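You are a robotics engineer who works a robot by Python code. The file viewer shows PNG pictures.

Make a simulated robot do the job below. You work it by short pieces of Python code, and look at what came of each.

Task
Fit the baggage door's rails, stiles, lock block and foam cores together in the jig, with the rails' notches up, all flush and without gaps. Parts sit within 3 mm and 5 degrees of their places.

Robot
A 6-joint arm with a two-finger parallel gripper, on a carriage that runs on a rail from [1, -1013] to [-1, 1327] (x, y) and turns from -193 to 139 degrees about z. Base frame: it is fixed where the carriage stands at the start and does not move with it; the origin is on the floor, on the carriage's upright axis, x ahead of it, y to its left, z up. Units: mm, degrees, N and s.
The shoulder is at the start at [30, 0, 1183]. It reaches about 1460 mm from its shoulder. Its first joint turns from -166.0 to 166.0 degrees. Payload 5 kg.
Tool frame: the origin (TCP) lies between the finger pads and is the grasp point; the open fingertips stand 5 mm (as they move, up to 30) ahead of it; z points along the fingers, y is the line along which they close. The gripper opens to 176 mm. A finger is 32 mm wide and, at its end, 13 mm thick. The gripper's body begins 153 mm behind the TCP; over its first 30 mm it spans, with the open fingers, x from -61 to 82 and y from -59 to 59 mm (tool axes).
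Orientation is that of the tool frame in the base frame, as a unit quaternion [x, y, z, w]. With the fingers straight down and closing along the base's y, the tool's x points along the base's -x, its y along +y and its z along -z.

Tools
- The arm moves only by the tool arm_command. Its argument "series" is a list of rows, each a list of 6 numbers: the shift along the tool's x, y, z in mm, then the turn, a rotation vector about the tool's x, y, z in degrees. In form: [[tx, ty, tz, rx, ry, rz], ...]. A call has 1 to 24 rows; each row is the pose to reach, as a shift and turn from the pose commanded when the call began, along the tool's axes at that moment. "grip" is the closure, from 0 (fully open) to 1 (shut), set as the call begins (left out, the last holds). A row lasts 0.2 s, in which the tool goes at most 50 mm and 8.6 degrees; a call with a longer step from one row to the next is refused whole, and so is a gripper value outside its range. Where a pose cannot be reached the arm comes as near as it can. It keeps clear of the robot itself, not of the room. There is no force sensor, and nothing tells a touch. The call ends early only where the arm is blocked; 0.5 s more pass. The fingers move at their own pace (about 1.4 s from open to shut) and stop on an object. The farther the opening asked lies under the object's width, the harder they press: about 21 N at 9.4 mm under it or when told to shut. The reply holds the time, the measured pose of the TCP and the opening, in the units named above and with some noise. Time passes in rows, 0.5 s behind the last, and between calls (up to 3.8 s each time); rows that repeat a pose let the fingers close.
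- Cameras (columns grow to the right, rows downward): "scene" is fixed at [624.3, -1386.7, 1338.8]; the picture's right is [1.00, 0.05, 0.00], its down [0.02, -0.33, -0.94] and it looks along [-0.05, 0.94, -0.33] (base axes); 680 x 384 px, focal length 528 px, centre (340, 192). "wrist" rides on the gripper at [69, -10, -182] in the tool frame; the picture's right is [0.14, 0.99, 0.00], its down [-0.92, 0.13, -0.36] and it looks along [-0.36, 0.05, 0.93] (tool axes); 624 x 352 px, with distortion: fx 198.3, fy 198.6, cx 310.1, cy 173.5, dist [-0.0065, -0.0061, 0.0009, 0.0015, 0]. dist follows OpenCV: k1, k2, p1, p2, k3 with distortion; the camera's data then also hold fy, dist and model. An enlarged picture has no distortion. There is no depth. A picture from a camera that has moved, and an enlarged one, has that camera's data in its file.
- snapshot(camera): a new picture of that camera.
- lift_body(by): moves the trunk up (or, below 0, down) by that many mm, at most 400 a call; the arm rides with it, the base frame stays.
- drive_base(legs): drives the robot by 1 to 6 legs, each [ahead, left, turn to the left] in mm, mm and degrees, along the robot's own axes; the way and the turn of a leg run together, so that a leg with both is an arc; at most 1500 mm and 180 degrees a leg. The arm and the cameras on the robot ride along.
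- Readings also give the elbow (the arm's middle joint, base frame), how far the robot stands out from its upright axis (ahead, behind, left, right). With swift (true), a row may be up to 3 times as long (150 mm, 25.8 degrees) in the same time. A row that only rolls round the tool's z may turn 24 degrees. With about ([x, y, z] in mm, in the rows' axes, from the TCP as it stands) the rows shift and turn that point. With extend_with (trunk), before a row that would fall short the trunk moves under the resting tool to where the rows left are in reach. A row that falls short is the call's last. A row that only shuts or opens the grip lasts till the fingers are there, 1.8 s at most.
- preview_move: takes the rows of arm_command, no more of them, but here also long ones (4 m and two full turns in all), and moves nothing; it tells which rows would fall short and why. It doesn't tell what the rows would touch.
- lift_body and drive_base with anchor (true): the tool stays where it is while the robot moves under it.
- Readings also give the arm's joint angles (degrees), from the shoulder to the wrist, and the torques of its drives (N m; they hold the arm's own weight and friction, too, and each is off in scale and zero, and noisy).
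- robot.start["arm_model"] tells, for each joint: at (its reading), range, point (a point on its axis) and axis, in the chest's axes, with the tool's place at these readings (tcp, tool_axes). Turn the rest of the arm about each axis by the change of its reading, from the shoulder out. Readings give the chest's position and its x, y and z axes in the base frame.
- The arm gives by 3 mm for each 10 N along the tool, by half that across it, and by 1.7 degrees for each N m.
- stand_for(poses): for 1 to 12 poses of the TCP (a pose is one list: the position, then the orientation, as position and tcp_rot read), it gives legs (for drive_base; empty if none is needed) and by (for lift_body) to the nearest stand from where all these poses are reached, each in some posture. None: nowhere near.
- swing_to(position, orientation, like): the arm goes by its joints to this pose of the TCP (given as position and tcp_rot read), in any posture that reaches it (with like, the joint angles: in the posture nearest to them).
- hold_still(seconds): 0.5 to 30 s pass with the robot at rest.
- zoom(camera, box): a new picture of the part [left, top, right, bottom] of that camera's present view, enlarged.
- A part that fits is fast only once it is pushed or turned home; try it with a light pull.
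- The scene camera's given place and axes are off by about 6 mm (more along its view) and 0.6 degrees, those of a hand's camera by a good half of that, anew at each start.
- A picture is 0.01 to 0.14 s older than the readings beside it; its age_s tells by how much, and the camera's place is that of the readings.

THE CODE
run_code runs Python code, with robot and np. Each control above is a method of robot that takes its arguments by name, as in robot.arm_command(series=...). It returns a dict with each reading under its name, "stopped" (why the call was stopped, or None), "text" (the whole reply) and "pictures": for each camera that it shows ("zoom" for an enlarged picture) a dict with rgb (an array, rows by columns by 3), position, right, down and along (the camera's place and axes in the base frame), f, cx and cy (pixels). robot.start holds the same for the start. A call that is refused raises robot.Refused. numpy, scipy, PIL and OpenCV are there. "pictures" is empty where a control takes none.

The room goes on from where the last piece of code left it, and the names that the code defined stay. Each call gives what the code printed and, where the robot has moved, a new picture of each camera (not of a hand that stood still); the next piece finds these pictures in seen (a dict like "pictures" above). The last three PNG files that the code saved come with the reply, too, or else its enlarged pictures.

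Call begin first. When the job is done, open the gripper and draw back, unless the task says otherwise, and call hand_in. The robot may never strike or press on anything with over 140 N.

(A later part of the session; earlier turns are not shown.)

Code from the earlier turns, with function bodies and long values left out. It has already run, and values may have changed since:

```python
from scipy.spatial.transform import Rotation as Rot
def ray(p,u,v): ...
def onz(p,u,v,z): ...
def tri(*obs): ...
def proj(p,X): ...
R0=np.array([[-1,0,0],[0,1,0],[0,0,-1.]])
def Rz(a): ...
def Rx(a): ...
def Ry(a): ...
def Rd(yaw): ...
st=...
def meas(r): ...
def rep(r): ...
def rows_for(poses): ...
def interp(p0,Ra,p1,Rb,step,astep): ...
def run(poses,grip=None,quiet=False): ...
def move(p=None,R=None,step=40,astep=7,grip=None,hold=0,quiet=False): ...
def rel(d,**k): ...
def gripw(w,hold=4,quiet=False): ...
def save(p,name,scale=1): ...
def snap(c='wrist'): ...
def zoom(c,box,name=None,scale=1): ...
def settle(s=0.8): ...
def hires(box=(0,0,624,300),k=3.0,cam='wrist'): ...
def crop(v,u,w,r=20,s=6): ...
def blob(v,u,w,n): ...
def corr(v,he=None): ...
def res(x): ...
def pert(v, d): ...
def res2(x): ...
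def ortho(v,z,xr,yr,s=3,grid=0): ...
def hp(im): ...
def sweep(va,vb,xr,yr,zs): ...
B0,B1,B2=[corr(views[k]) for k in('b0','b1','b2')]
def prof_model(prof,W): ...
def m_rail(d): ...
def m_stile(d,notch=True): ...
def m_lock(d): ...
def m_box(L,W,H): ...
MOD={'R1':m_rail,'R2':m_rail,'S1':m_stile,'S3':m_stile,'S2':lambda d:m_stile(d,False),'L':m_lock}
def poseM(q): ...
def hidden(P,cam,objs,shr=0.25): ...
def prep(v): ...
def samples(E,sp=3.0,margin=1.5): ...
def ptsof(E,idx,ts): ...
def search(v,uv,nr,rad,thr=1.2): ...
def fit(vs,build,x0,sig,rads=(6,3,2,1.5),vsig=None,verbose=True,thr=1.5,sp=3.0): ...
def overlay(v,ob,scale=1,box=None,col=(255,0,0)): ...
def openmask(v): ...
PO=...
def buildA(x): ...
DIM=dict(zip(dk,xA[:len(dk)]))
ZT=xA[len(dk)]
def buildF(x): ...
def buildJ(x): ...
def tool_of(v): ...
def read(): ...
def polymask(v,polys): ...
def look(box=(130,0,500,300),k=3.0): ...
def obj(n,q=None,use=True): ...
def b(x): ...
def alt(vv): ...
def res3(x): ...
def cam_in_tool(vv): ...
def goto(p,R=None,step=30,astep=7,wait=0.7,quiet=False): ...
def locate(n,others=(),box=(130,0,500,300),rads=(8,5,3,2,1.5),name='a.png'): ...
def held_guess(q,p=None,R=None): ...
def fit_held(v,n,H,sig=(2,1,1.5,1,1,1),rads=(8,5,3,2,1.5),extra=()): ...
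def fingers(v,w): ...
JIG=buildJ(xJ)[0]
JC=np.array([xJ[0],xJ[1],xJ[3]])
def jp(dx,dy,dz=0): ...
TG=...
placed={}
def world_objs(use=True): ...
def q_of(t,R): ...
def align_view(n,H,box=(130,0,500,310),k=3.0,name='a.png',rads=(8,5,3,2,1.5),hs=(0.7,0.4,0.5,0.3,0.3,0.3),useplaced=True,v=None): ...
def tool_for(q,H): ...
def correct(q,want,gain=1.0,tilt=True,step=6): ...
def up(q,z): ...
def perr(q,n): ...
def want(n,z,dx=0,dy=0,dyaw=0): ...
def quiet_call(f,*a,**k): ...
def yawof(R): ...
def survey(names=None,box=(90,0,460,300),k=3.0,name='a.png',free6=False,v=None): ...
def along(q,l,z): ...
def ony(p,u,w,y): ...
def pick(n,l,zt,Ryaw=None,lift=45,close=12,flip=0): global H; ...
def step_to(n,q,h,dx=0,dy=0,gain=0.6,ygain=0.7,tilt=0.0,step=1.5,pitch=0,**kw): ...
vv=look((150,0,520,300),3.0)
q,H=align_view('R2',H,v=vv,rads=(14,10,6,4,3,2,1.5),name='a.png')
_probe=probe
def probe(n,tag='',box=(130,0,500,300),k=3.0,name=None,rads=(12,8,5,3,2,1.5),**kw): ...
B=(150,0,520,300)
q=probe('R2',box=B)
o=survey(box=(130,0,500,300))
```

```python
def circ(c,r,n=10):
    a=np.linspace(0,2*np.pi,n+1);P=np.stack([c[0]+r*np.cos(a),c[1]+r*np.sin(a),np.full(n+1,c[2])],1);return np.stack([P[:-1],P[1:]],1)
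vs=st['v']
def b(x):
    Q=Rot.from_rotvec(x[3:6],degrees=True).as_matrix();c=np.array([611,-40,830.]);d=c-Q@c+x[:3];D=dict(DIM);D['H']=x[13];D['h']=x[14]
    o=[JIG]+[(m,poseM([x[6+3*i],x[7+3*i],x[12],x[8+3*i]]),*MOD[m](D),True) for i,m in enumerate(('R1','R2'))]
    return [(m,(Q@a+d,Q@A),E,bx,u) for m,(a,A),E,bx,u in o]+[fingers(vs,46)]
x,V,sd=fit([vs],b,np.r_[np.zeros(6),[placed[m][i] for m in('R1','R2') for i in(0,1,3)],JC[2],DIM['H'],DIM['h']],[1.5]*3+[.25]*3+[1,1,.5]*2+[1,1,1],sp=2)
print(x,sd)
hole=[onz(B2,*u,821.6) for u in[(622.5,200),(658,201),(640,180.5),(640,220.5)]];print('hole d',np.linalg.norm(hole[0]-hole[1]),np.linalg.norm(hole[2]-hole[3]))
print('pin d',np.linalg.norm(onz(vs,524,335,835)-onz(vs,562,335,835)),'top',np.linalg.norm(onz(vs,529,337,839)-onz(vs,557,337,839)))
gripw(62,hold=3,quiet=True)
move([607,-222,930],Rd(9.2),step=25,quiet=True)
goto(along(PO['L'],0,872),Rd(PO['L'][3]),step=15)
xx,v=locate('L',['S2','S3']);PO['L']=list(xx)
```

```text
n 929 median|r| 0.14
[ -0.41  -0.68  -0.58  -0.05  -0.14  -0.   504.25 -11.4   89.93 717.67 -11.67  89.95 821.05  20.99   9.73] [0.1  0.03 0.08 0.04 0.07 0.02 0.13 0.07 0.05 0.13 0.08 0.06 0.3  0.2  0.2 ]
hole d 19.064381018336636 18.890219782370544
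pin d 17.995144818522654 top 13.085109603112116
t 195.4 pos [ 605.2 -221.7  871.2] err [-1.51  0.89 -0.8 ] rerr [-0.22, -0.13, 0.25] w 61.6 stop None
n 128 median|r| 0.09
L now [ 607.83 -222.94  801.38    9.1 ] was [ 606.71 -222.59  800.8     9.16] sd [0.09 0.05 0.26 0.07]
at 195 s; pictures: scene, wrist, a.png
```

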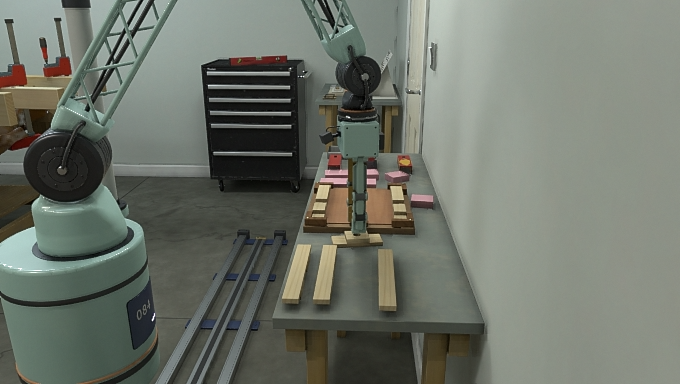

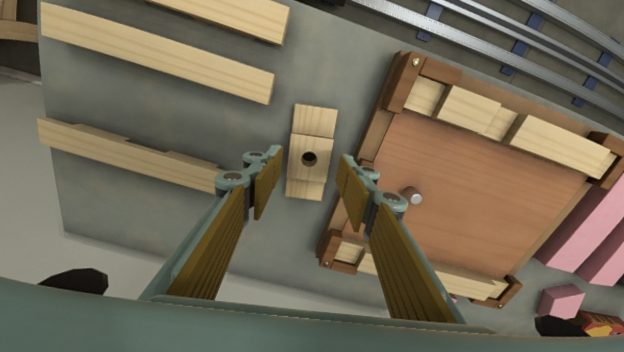

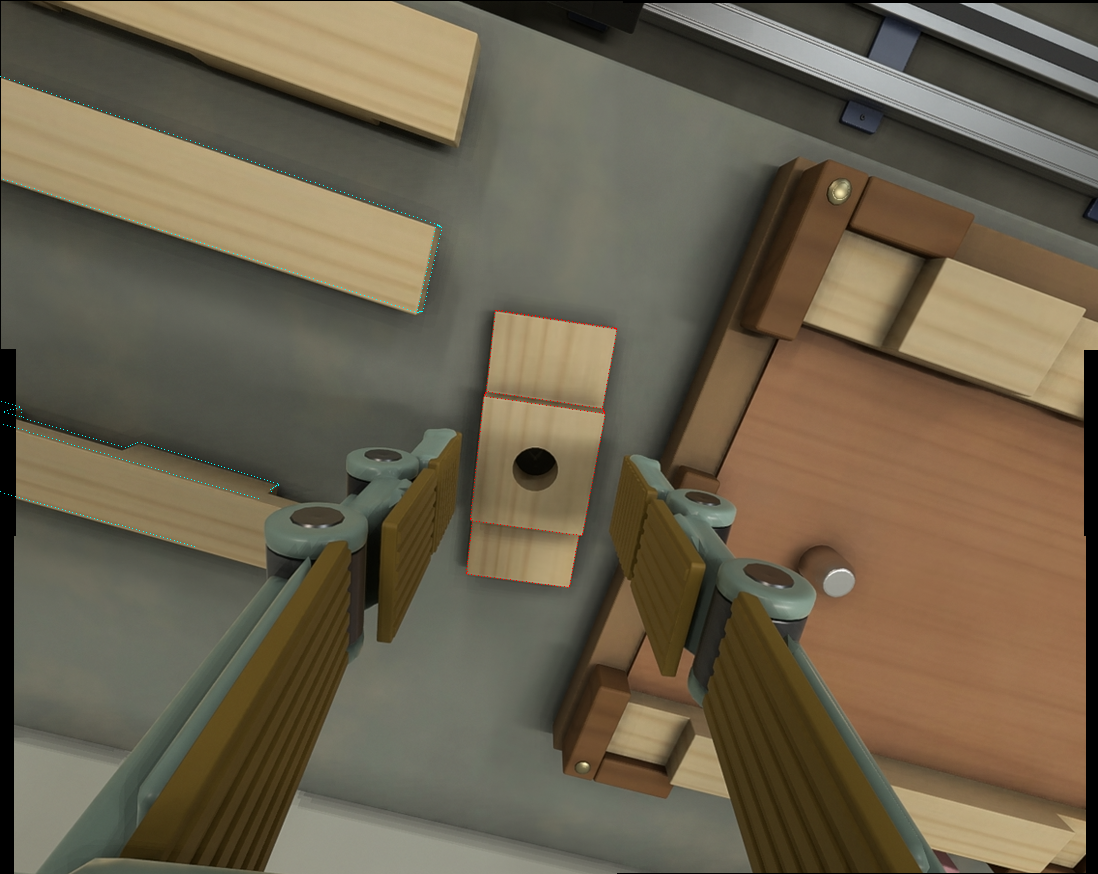

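```python
DIM['H']=21.0;JC[2]=821.05
for i,m in enumerate(('R1','R2')): placed[m]=[x[6+3*i],x[7+3*i],JC[2],x[8+3*i]]
for m in TG: TG[m][2]=JC[2]
PO['L']=[607.3,-222.8,ZT,9.12]
pick('L',0,834.5,lift=65,close=30)
p,R=tool_for(up(TG['L'],866),H);move([607,-200,900],Rd(50),step=25,astep=6,quiet=True);move(p,Rd(yawof(R)),step=25,astep=6,quiet=True)
p,R=tool_for(up(TG['L'],848),H);goto(p,Rd(yawof(R)),step=8)
B=(130,0,500,300);q=probe('L',name='a.png',hs=(0.7,0.4,0.5,0.3,0.3,0.3))
```

```text
width 50.0
n 167 median|r| 0.14
held d [-0.43  0.16 -0.79  0.21 -0.08 -0.26] sd [0.11 0.07 0.24 0.31 0.14 0.06]
H [-0.43  0.16 32.91] [-0.26 -0.08  0.21] w 50.0
t 207.6 pos [609.5 -87.4 880.3] err [-1.4   0.79 -0.61] rerr [-0.08, -0.08, -0.05] w 50.0 stop None
 cmd [610.9  -88.19 880.91] 90.21 tool-cmd [ 0.46  0.14 -0.35] [ 0.05 -0.05  0.02] H [-0.42  0.16 32.79] [-0.21  0.05  0.28]
ERR L dx 0.36 dy 0.19 height 26.72 yaw 0.06 tilt [0.   0.23]
at 208 s; pictures: scene, wrist, b.png, a.png
```

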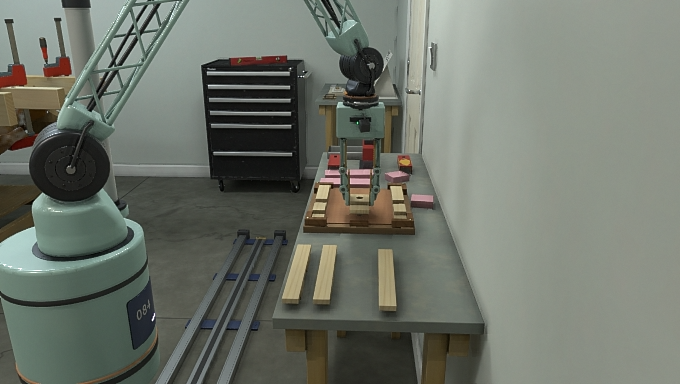

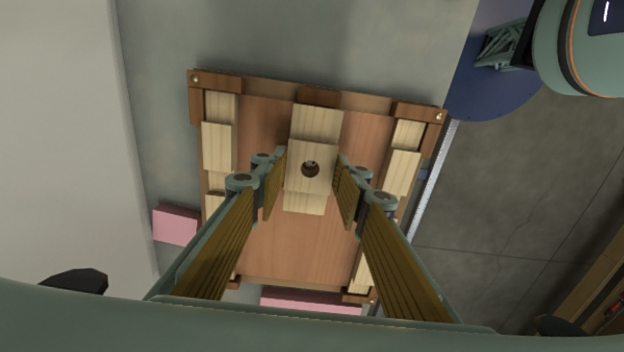

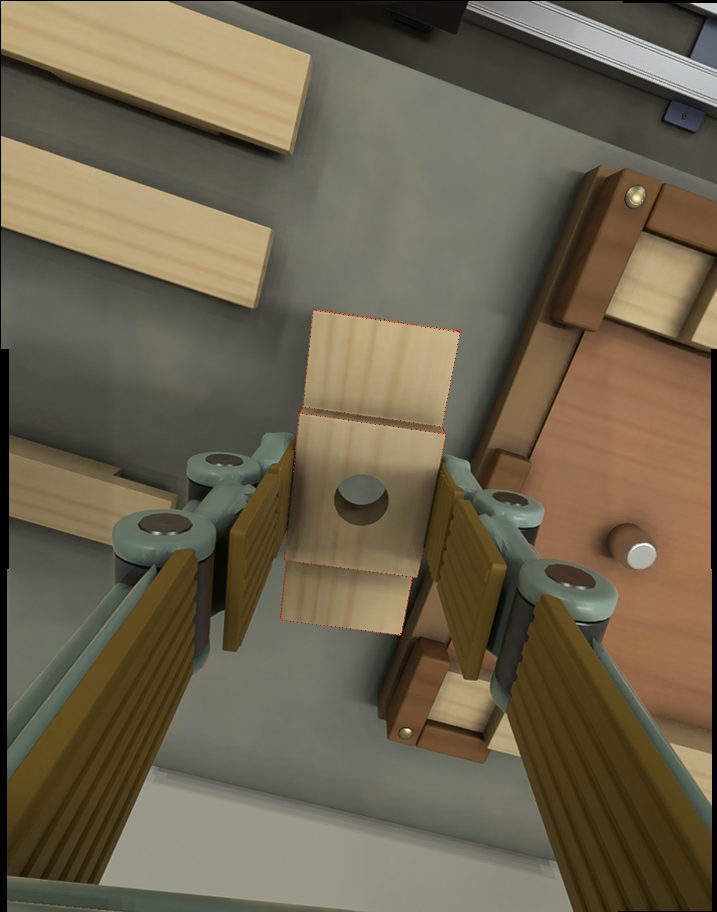

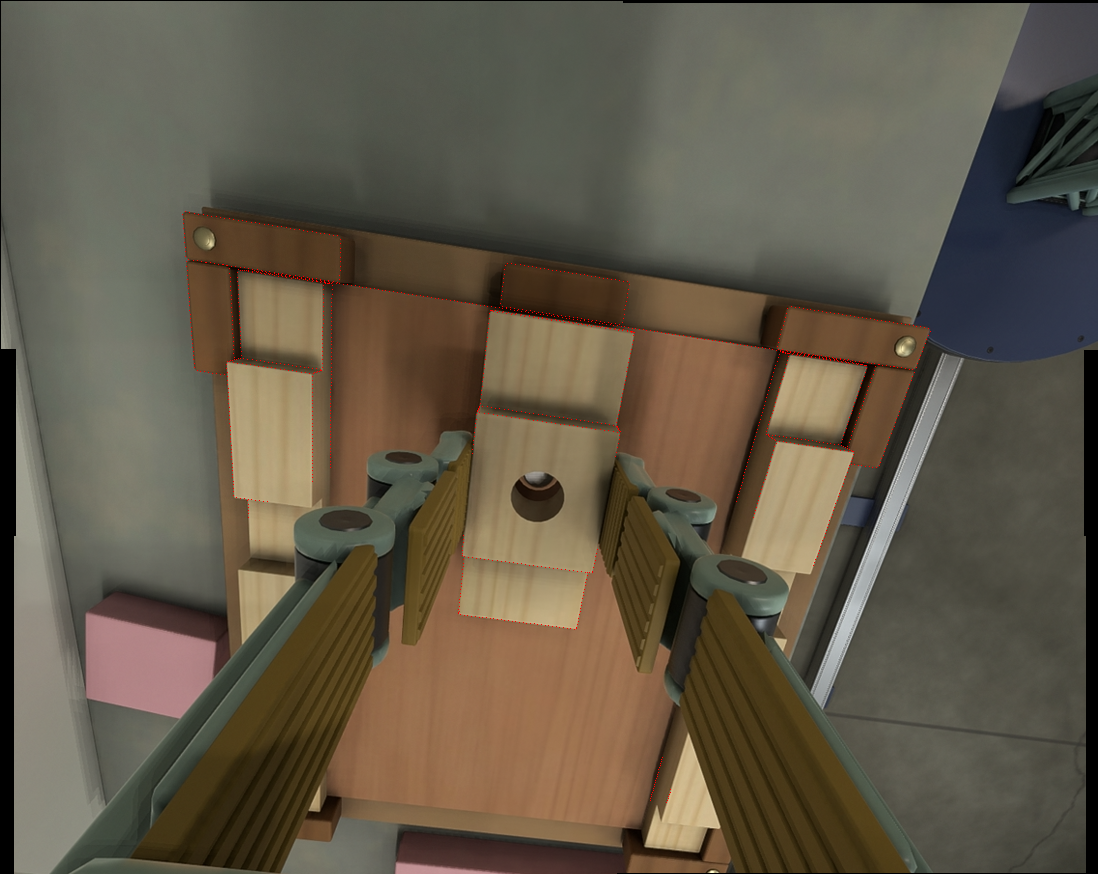

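```python
q=step_to('L',q,20.5,dy=0.2,gain=0.5)
q=step_to('L',q,17,dy=0.2,gain=0.4)
e=q[:2]-np.array(TG['L'][:2])
if np.linalg.norm(e)<1.2: q=step_to('L',q,12.5,dy=0.2,gain=0.3,ygain=0.5,step=1,name='a.png')
else: save(overlay(st['v'],st['ob']),'a.png')
print(st['last']['joint torques'])
```

```text
cmd [610.72 -88.19 874.69] 90.17 tool-cmd [ 0.62 -0.51 -0.6 ] [ 0.09 -0.02  0.06] H [-0.36  0.15 32.65] [-0.21  0.11  0.33]
ERR L dx 0.34 dy -0.48 height 20.39 yaw 0.06 tilt [0.02 0.32]
 cmd [610.58 -87.92 871.3 ] 90.13 tool-cmd [ 0.81 -0.8  -0.28] [ 0.11 -0.02  0.1 ] H [-0.34  0.15 32.58] [-0.21  0.14  0.35]
ERR L dx 0.38 dy -0.51 height 17.39 yaw 0.06 tilt [0.03 0.34]
 cmd [610.47 -87.7  866.41] 90.09 tool-cmd [ 0.5  -1.07 -0.11] [ 0.16 -0.09  0.13] H [-0.3   0.13 32.52] [-0.22  0.16  0.36]
ERR L dx 0.03 dy -0.58 height 12.73 yaw 0.05 tilt [0.   0.27]
[0.57, -54.17, 1.99, -11.76, -0.02, 0.32, 0.38]
at 213 s; pictures: scene, wrist, a.png
```

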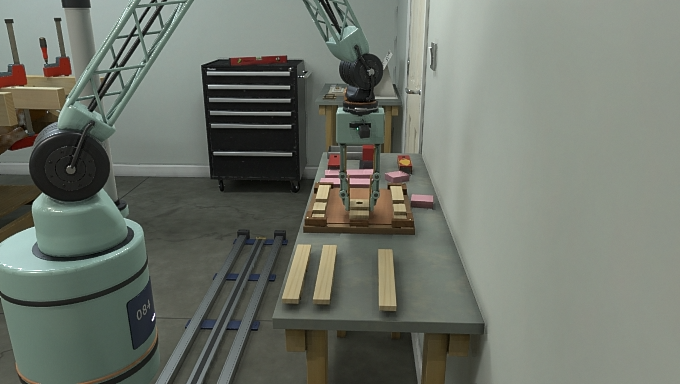

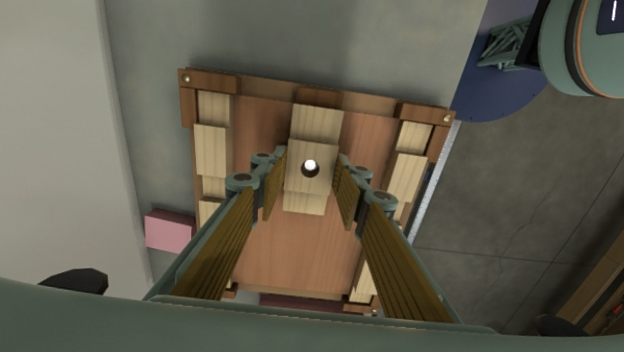

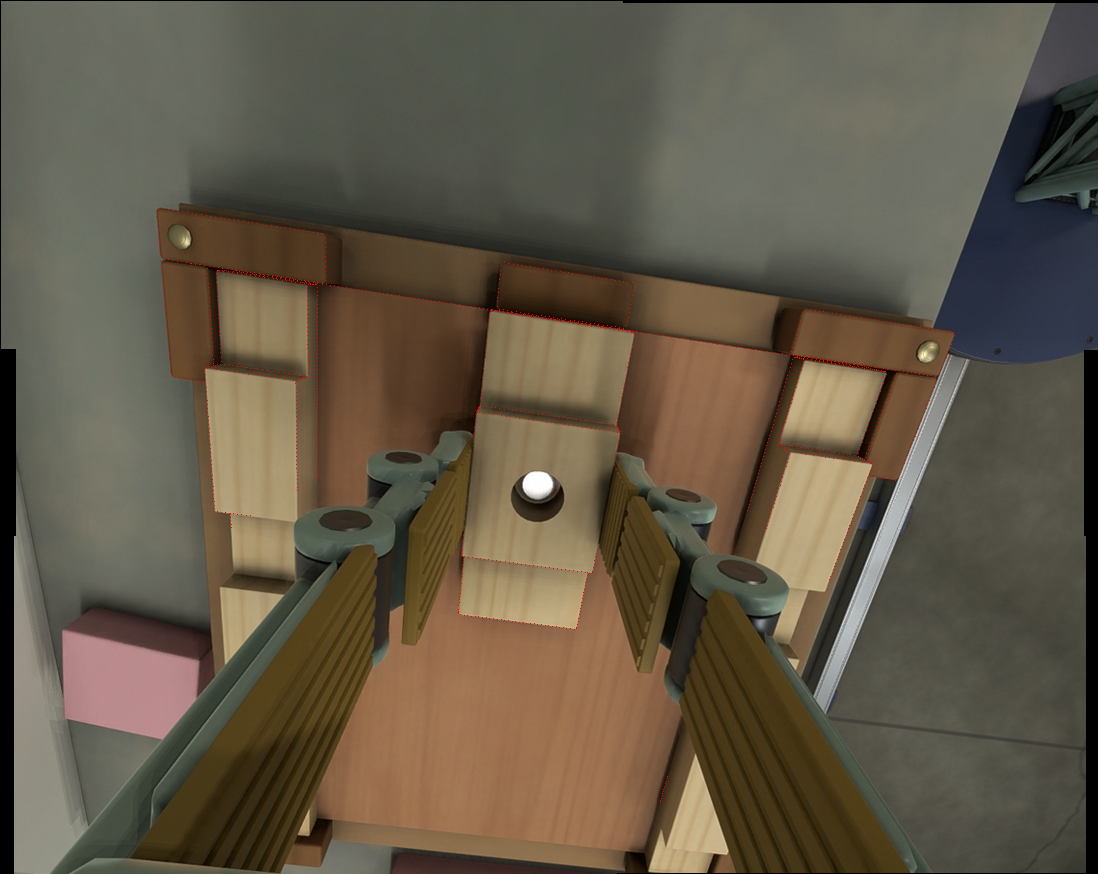

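```python
q=step_to('L',q,10.5,dy=0.25,gain=0.7,ygain=0,step=1)
if q[1]-TG['L'][1]<-0.3: q=step_to('L',q,10,dy=0.25,gain=0.6,ygain=0,step=1)
if q[1]-TG['L'][1]>-0.3: q=step_to('L',q,6,dy=0.25,gain=0.2,ygain=0,step=1)
save(overlay(st['v'],st['ob']),'a.png');print(st['last']['joint torques'])
```

```text
cmd [610.44 -87.12 864.18] 90.09 tool-cmd [ 0.69 -0.55 -0.65] [0.07 0.01 0.14] H [-0.28  0.13 32.48] [-0.22  0.17  0.35]
ERR L dx 0.14 dy 0.46 height 10.00 yaw 0.06 tilt [0.1  0.36]
 cmd [610.42 -87.17 860.18] 90.09 tool-cmd [ 0.59 -0.59 -0.73] [ 0.07 -0.02  0.13] H [-0.28  0.11 32.46] [-0.22  0.18  0.36]
ERR L dx 0.04 dy 0.37 height 5.94 yaw 0.05 tilt [0.11 0.34]
[0.69, -55.0, 0.96, -11.1, -0.03, 0.39, 0.47]
at 217 s; pictures: scene, wrist, a.png
```

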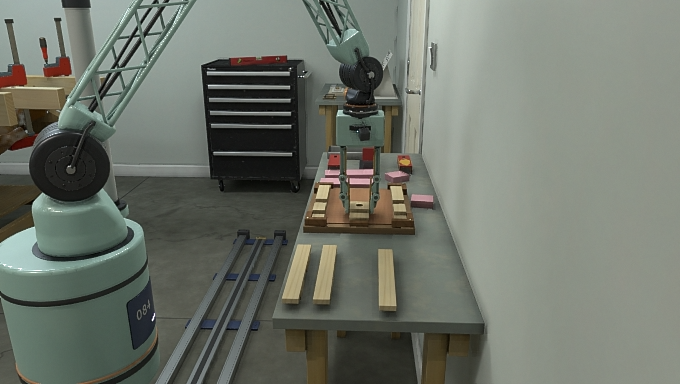

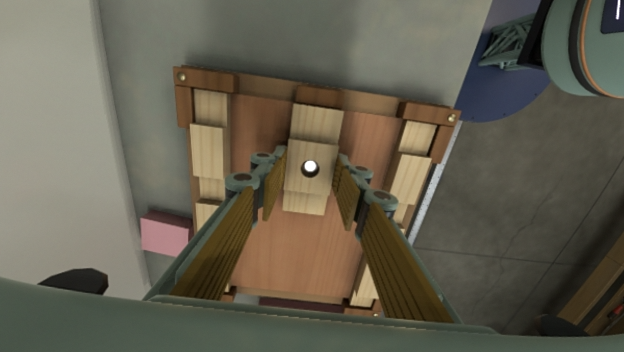

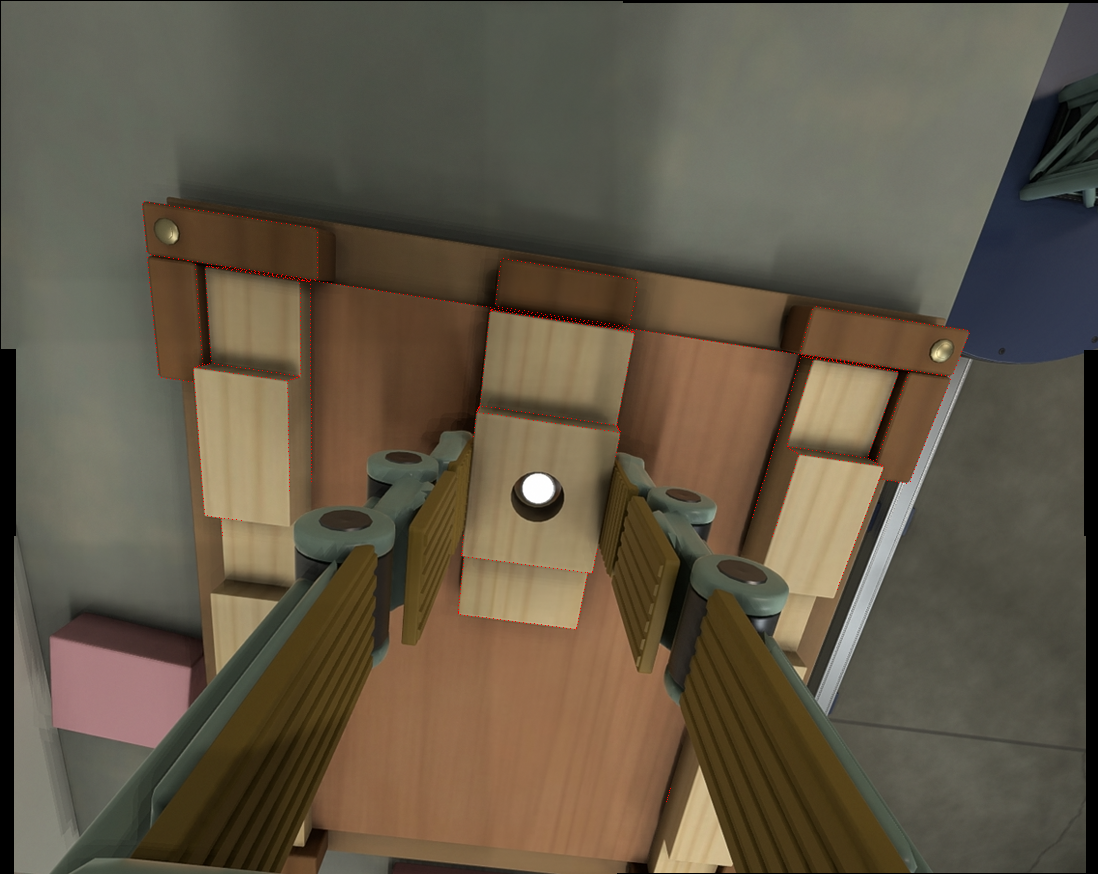

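```python
q=step_to('L',q,1.5,dy=0.25,gain=0.2,ygain=0,step=1)
q=step_to('L',q,-0.3,dy=0.25,gain=0.2,ygain=0,step=1)
gripw(64,hold=4,quiet=True)
goto(st['p']+[0,0,50],step=10,quiet=True)
placed['L']=[q[0],q[1],JC[2],q[3]]
gripw(150,hold=5,quiet=True)
goto([611,-30,935],Rd(85),quiet=True)
o=survey(box=(130,0,500,300),free6=True)
o=survey(v=st['v'])
for m in o: placed[m]=list(o[m][:4])
```

```text
cmd [610.41 -87.19 855.74] 90.09 tool-cmd [-0.03 -0.76 -1.06] [ 0.07 -0.06  0.13] H [-0.28  0.12 32.44] [-0.22  0.18  0.35]
ERR L dx -0.57 dy 0.18 height 1.20 yaw 0.05 tilt [0.11 0.3 ]
 cmd [610.52 -87.18 854.25] 90.09 tool-cmd [-0.16 -0.83  0.28] [ 0.14 -0.17  0.12] H [-0.28  0.13 32.47] [-0.23  0.16  0.33]
ERR L dx -0.53 dy 0.16 height 1.00 yaw 0.03 tilt [0.03 0.16]
n 901 median|r| 0.15
ERR R1 dx -0.49 dy 0.31 height 0.11 yaw -0.05 tilt [-0.07 -0.26]
ERR R2 dx 0.61 dy 0.24 height 0.19 yaw 0.06 tilt [-0.2  -0.23]
ERR L dx -0.60 dy 0.31 height 0.93 yaw 0.06 tilt [ 0.01 -0.  ]
n 899 median|r| 0.16
ERR R1 dx -0.56 dy 0.31 height 0.00 yaw -0.02 tilt [0. 0.]
ERR R2 dx 0.63 dy 0.19 height 0.00 yaw -0.02 tilt [0. 0.]
ERR L dx -0.58 dy 0.29 height 0.00 yaw 0.04 tilt [0. 0.]
at 227 s; pictures: scene, wrist, a.png
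```

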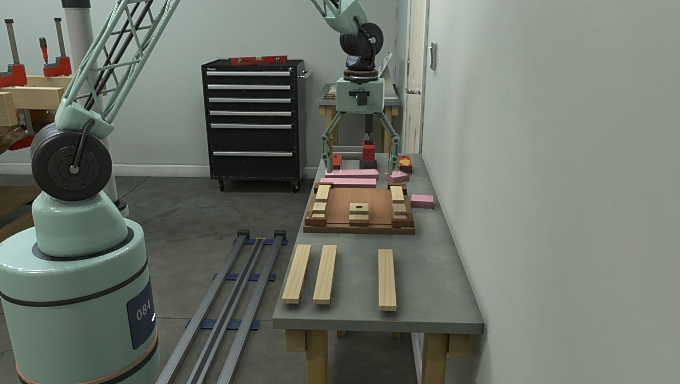

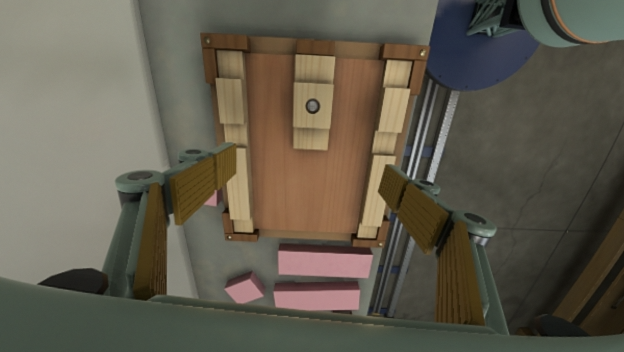

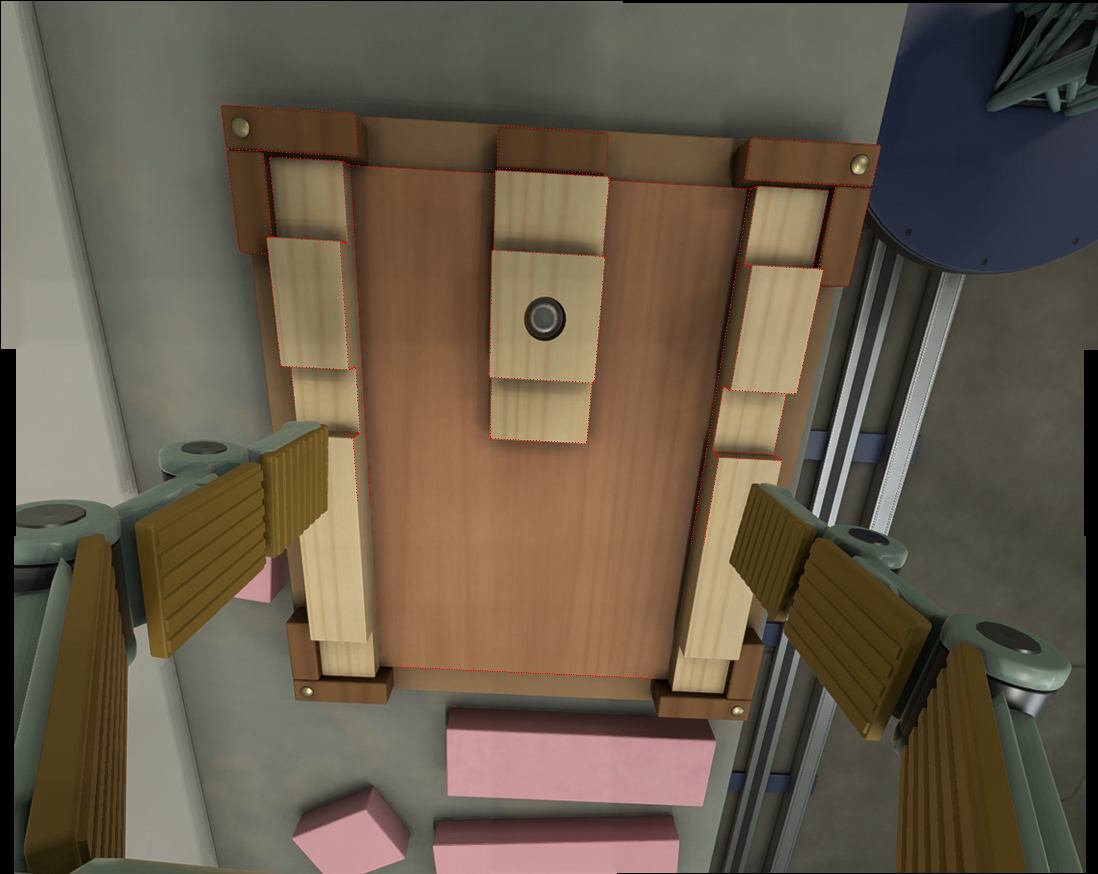

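```python
gripw(62,hold=5,quiet=True)
goto([610.6,-87.2,880],Rd(90.09),step=15,quiet=True)
goto([610.6,-87.2,857],step=4,quiet=True)
def tool_only(box=(130,0,500,300)):
    quiet_call(align_view,None,H,box=box,name=None,rads=(12,8,5,3,2,1.5),hs=(0,0,0,0,0,0));tp,tR=st['tool'];print('tool',tp,'yaw %.2f'%yawof(tR),'cmd',st['p']);return tp,tR
tp,tR=tool_only()
print('block would sit at dx',(tp+tR@H[0])[0]-TG['L'][0]);save(overlay(st['v'],st['ob']),'a.png')
```

```text
tool [611.01 -87.81 856.47] yaw 90.14 cmd [610.6 -87.2 857. ]
block would sit at dx 0.12664398862693815
at 234 s; pictures: scene, wrist, a.png
```

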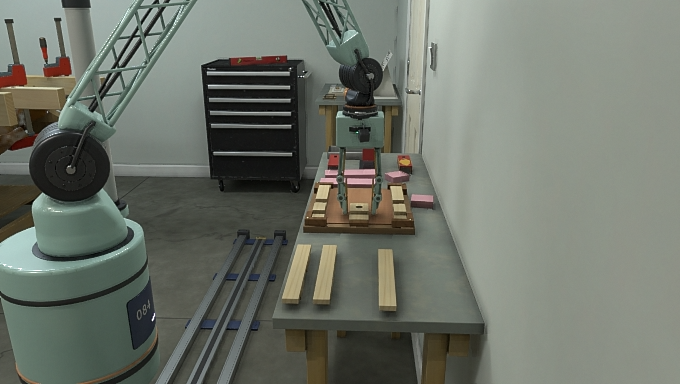

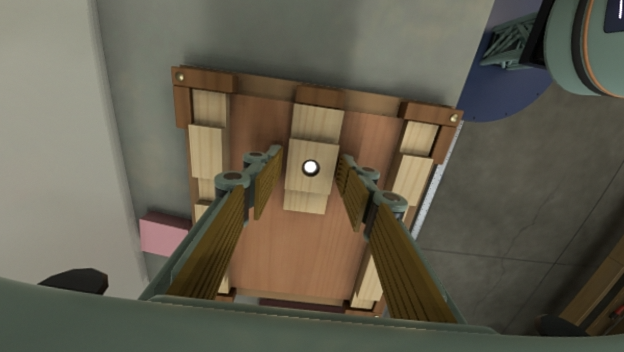

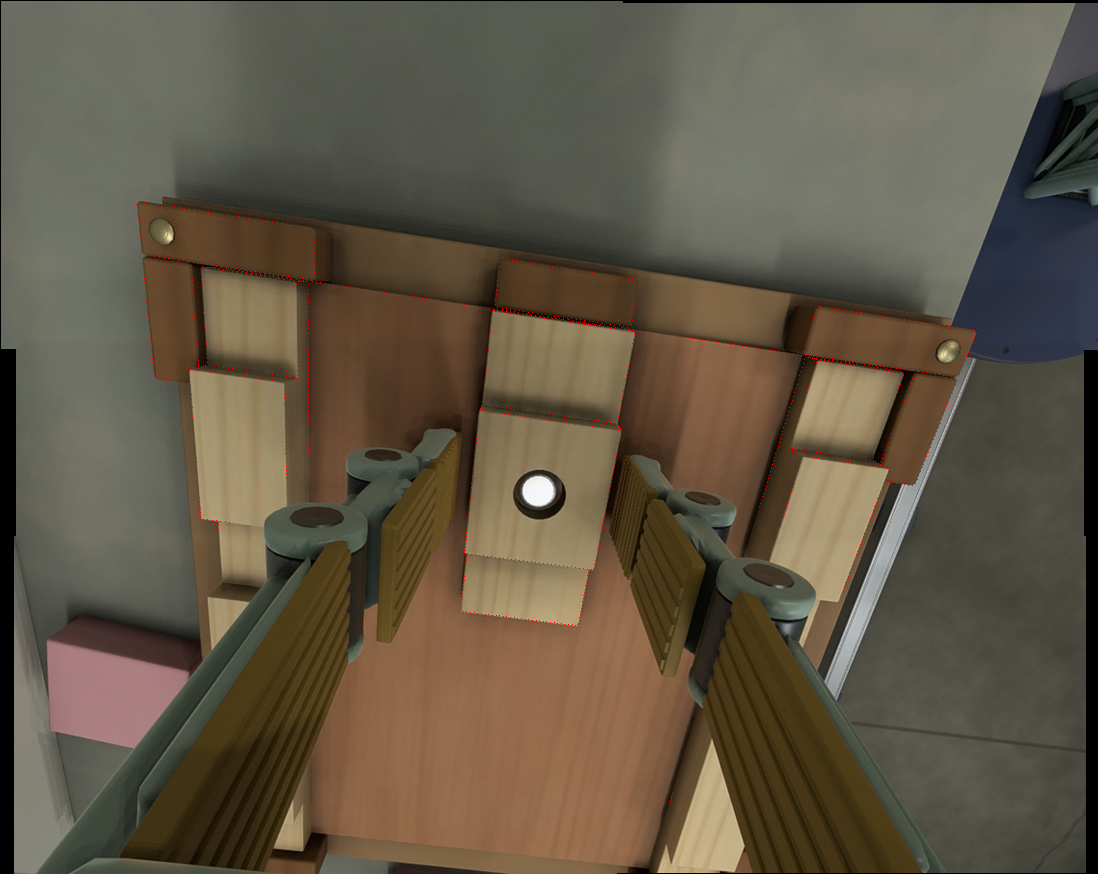

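```python
gripw(42,hold=5,quiet=True);settle(0.5);print(st['last']['grip_width'])
gripw(62,hold=4,quiet=True)
goto(st['p']+[0,0,50],step=10,quiet=True)
goto([611,-50,925],Rd(85),quiet=True)
placed['L'][0]+=0.5
o=survey(box=(130,0,500,300))
placed['L']=list(o['L'][:4])
```

```text
50.0
n 772 median|r| 0.16
ERR R1 dx -0.57 dy 0.41 height 0.00 yaw -0.02 tilt [0. 0.]
ERR R2 dx 0.53 dy 0.36 height 0.00 yaw 0.03 tilt [0. 0.]
ERR L dx 0.08 dy 0.42 height 0.00 yaw 0.06 tilt [0. 0.]
at 241 s; pictures: scene, wrist, a.png
```

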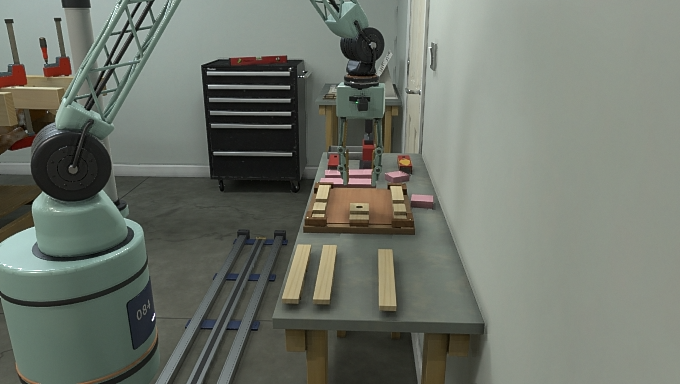

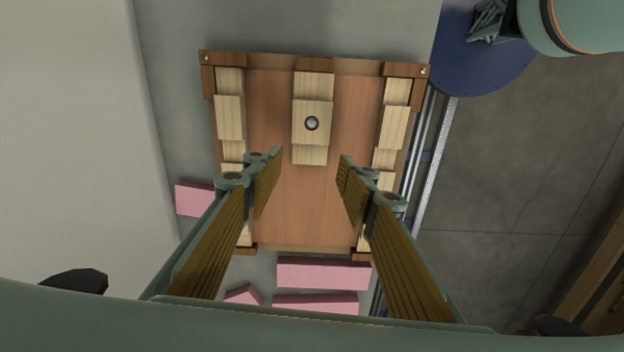

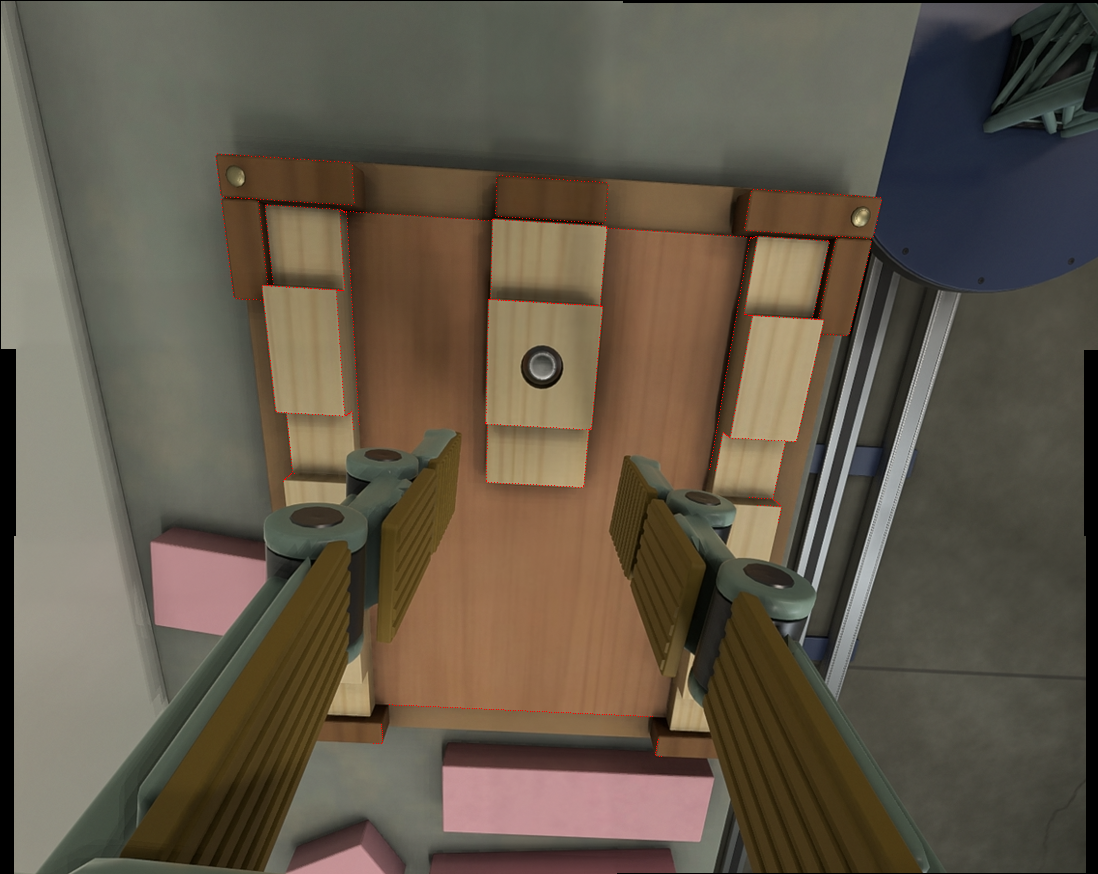

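```python
for m in('R1','R2'): placed[m]=list((np.array(placed[m])+o[m][:4])/2)
gripw(46,hold=3,quiet=True)
move(along(PO['S3'],-46,920),Rd(PO['S3'][3]),step=30,quiet=True)
goto(along(PO['S3'],-46,862),step=12)
xx,v=locate('S3',['S2']);PO['S3']=list(xx)
```

```text
t 248.5 pos [ 670.6 -467.4  862.4] err [-0.1   1.89  0.4 ] rerr [-0.24, 0.08, 0.07] w 45.5 stop None
n 175 median|r| 0.14
S3 now [ 671.32 -423.47  800.94   89.08] was [ 671.35 -423.29  800.8    89.2 ] sd [0.03 0.09 0.21 0.03]
at 248 s; pictures: scene, wrist, a.png
```

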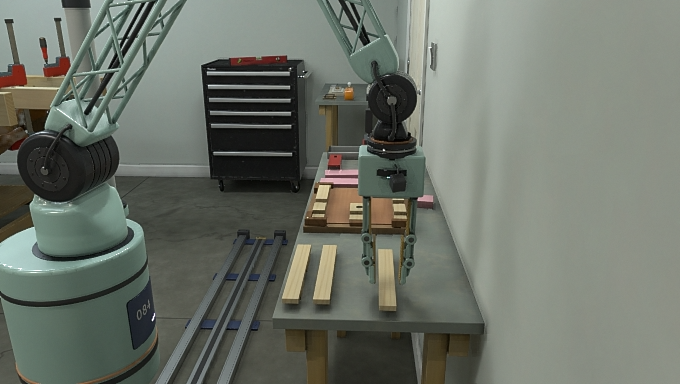

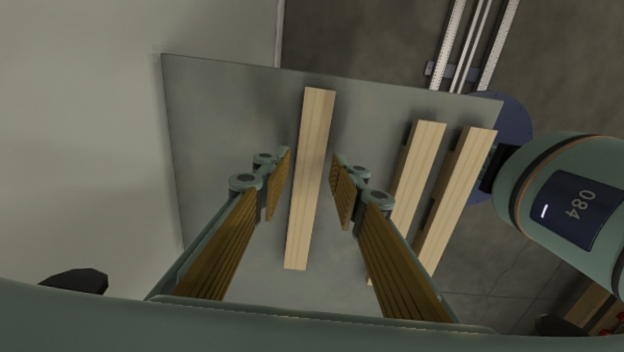

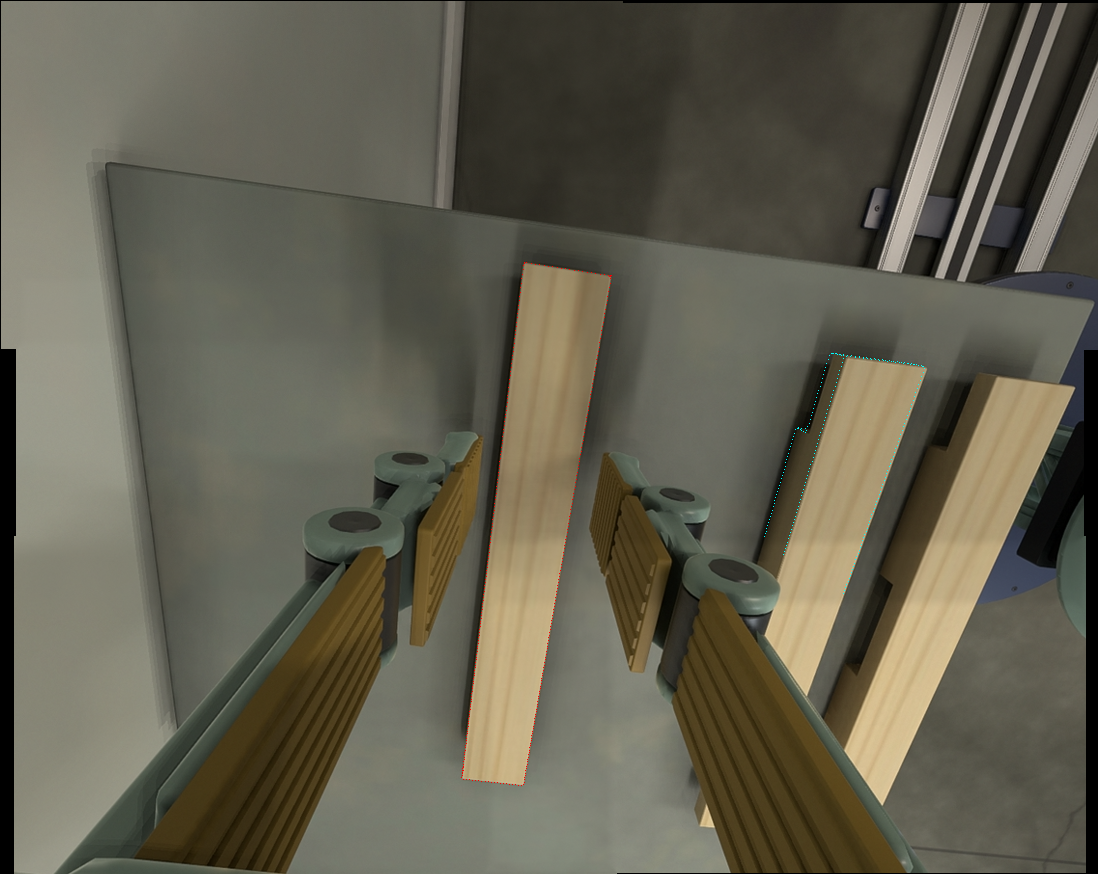

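```python
pick('S3',-46,834.8,lift=70)
move([600,-400,915],Rd(70),step=20,astep=5,quiet=True)
move([565,-300,915],Rd(0),step=20,astep=5,quiet=True);settle(0.7)
zoom('scene',[300,170,420,250],'a.png',1.5)
v=look((190,0,430,310),k=3.0);H,ob=fit_held(v,'S3',H);print('H',H[0],Rot.from_matrix(R0@H[1]).as_euler('ZYX',degrees=True));save(overlay(v,ob),'b.png')
```

```text
width 32.0
n 212 median|r| 0.08
held d [ 0.95  0.2   1.16 -0.16 -0.01  0.04] sd [0.09 0.33 0.33 0.93 0.24 0.02]
H [-45.05   0.2   35.16] [ 0.04 -0.01 -0.16] w 32.0
n 210 median|r| 0.11
held d [-0.15 -0.03 -0.13  0.08 -0.4  -0.07] sd [0.15 0.33 0.35 0.94 0.28 0.03]
H [-45.19   0.17  35.03] [-0.03 -0.41 -0.08]
at 261 s; pictures: scene, wrist, a.png, b.png
```

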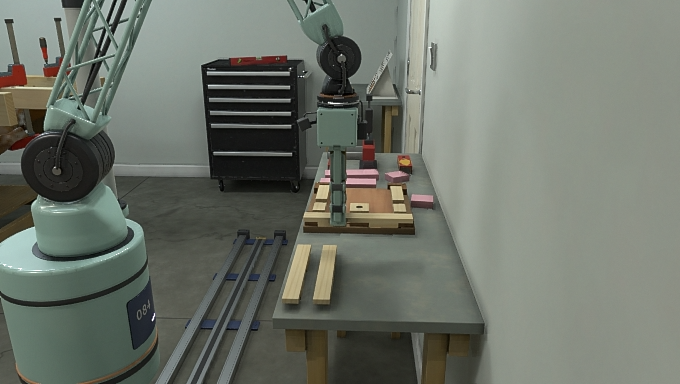

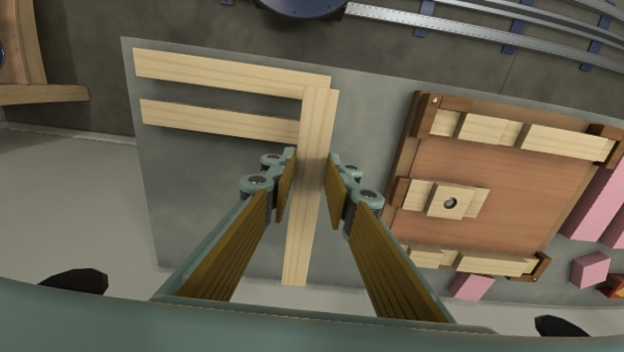

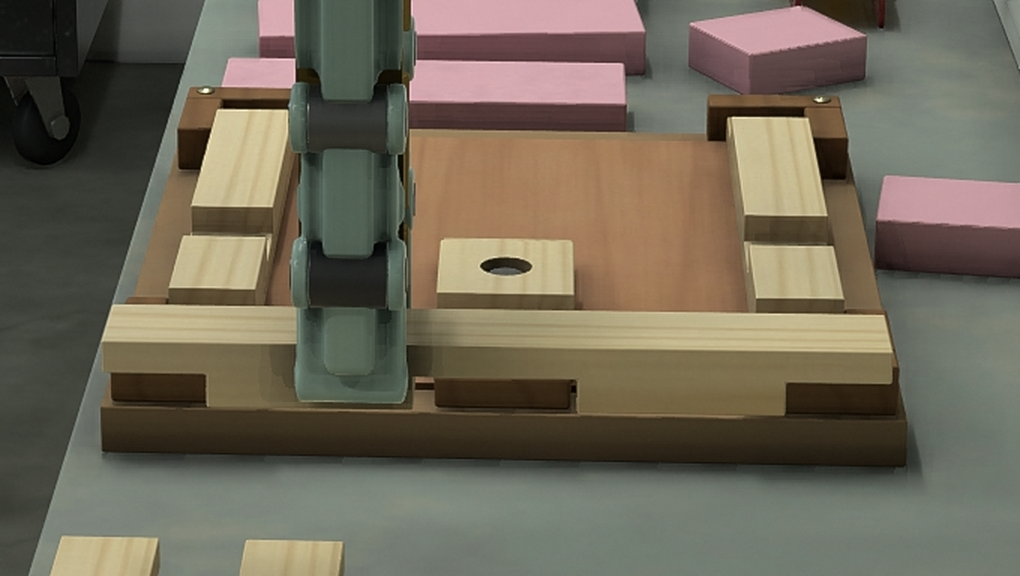

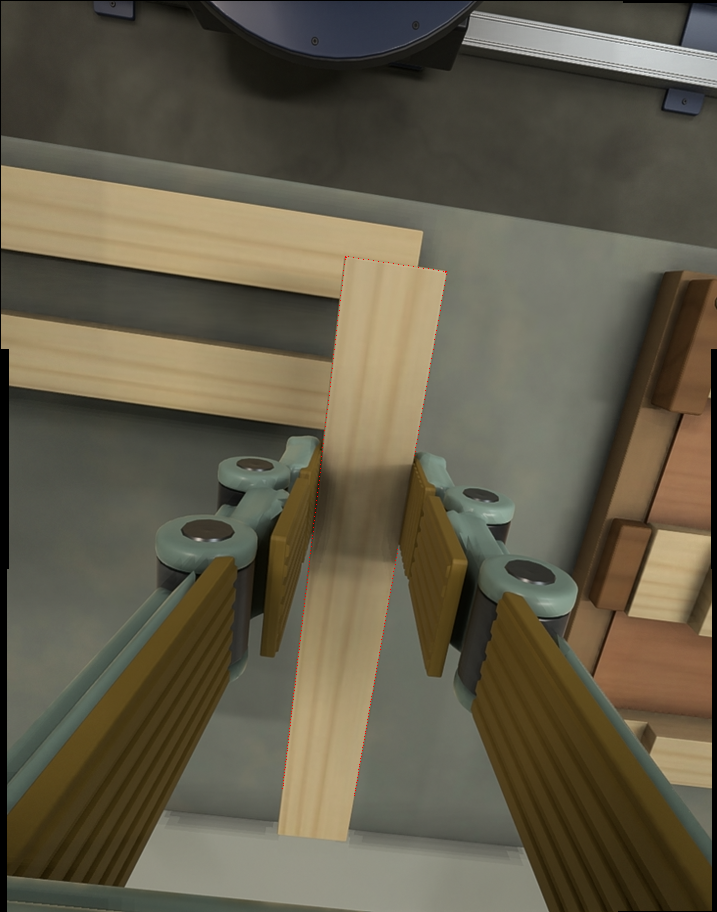

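```python
_fingers=fingers
def fingers(v,w):
    G=_fingers(v,w);G[3][-1]=((-45,-59,-260),(40,59,-153));return G
H,ob=fit_held(v,'S3',H);print('H',H[0],Rot.from_matrix(R0@H[1]).as_euler('ZYX',degrees=True))
TG['S3'][1]=np.mean([placed['R1'][1],placed['R2'][1],placed['L'][1]+76])-32;print(TG['S3'])
p,R=tool_for(up(TG['S3'],875),H);move(p,Rd(yawof(R)),step=25,quiet=True)
p,R=tool_for(up(TG['S3'],847),H);goto(p,Rd(yawof(R)),step=8)
q=probe('S3',box=(130,20,500,320),name='a.png')
```

```text
n 210 median|r| 0.11
held d [-0.01  0.02  0.03  0.05 -0.05 -0.  ] sd [0.15 0.33 0.35 0.94 0.28 0.03]
H [-45.21   0.19  35.06] [-0.03 -0.46 -0.03]
[np.float64(610.8967448120817), np.float64(-43.45719631379477), np.float64(821.05), np.float64(-0.046513831020127586)]
t 265.4 pos [565.8 -44.5 881.9] err [-0.17 -0.84 -0.52] rerr [0.11, -0.11, 0.02] w 32.0 stop None
 cmd [565.97 -43.66 882.42] -0.02 tool-cmd [-0.82  1.47 -0.61] [ 0.09 -0.    0.06] H [-45.07   0.08  34.49] [-0.   -0.32  0.02]
ERR S3 dx -0.67 dy 1.45 height 26.27 yaw 0.09 tilt [-0.33  0.11]
at 265 s; pictures: scene, wrist, a.png
```

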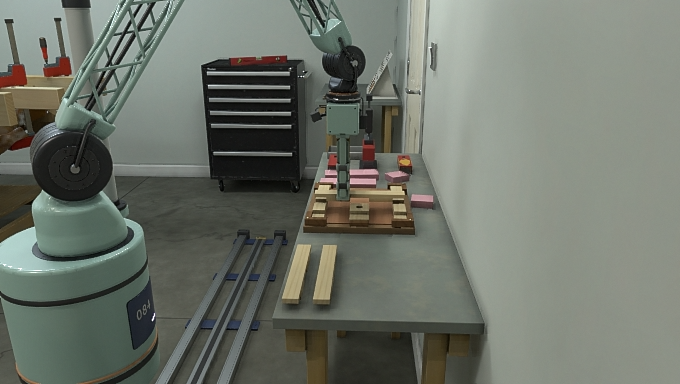

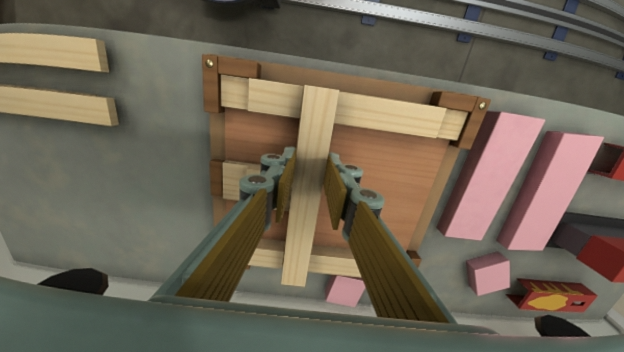

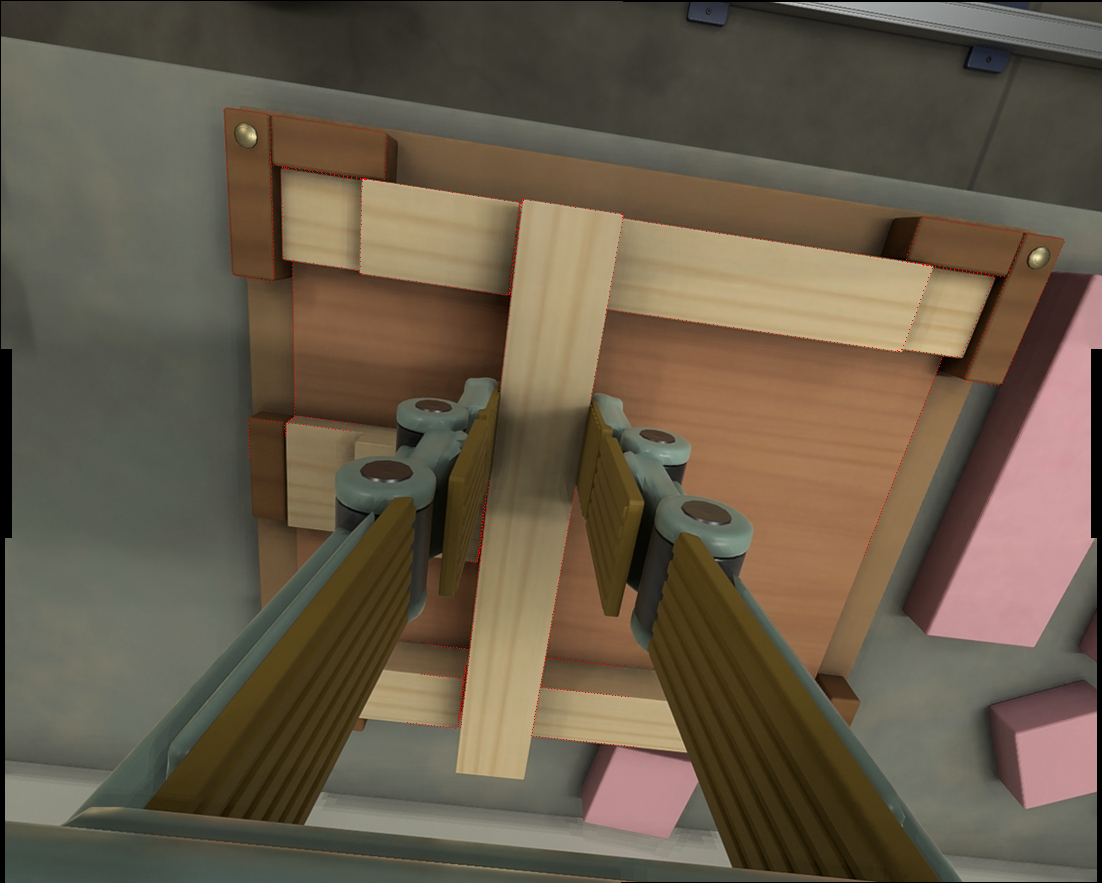

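```python
def fingers(v,w):
    G=_fingers(v,w);G[3][-1]=((-45,-59,-260),(32,59,-153));return G
q,H=align_view('S3',H,v=st['v'],rads=(8,5,3,2,1.5),hs=(1.5,0.4,1.5,0.3,1,0.3),name='a.png');perr(q,'S3');print(H[0],Rot.from_matrix(R0@H[1]).as_euler('ZYX',degrees=True))
zoom('scene',[300,170,420,240],'b.png',1.8)
```

```text
n 923 median|r| 0.15
cam d [ 0.77 -1.96  0.34 -0.07 -0.06  0.03] held d [ 0.06  0.   -0.06  0.    0.25  0.02]
tool [565.16 -42.17 881.83] part [610.16 -41.99 847.39   0.06  -0.07   0.11]
ERR S3 dx -0.74 dy 1.47 height 26.34 yaw 0.11 tilt [-0.07  0.11]
[-45.     0.09  34.44] [ 0.02 -0.07  0.02]
at 265 s; pictures: a.png, b.png
```

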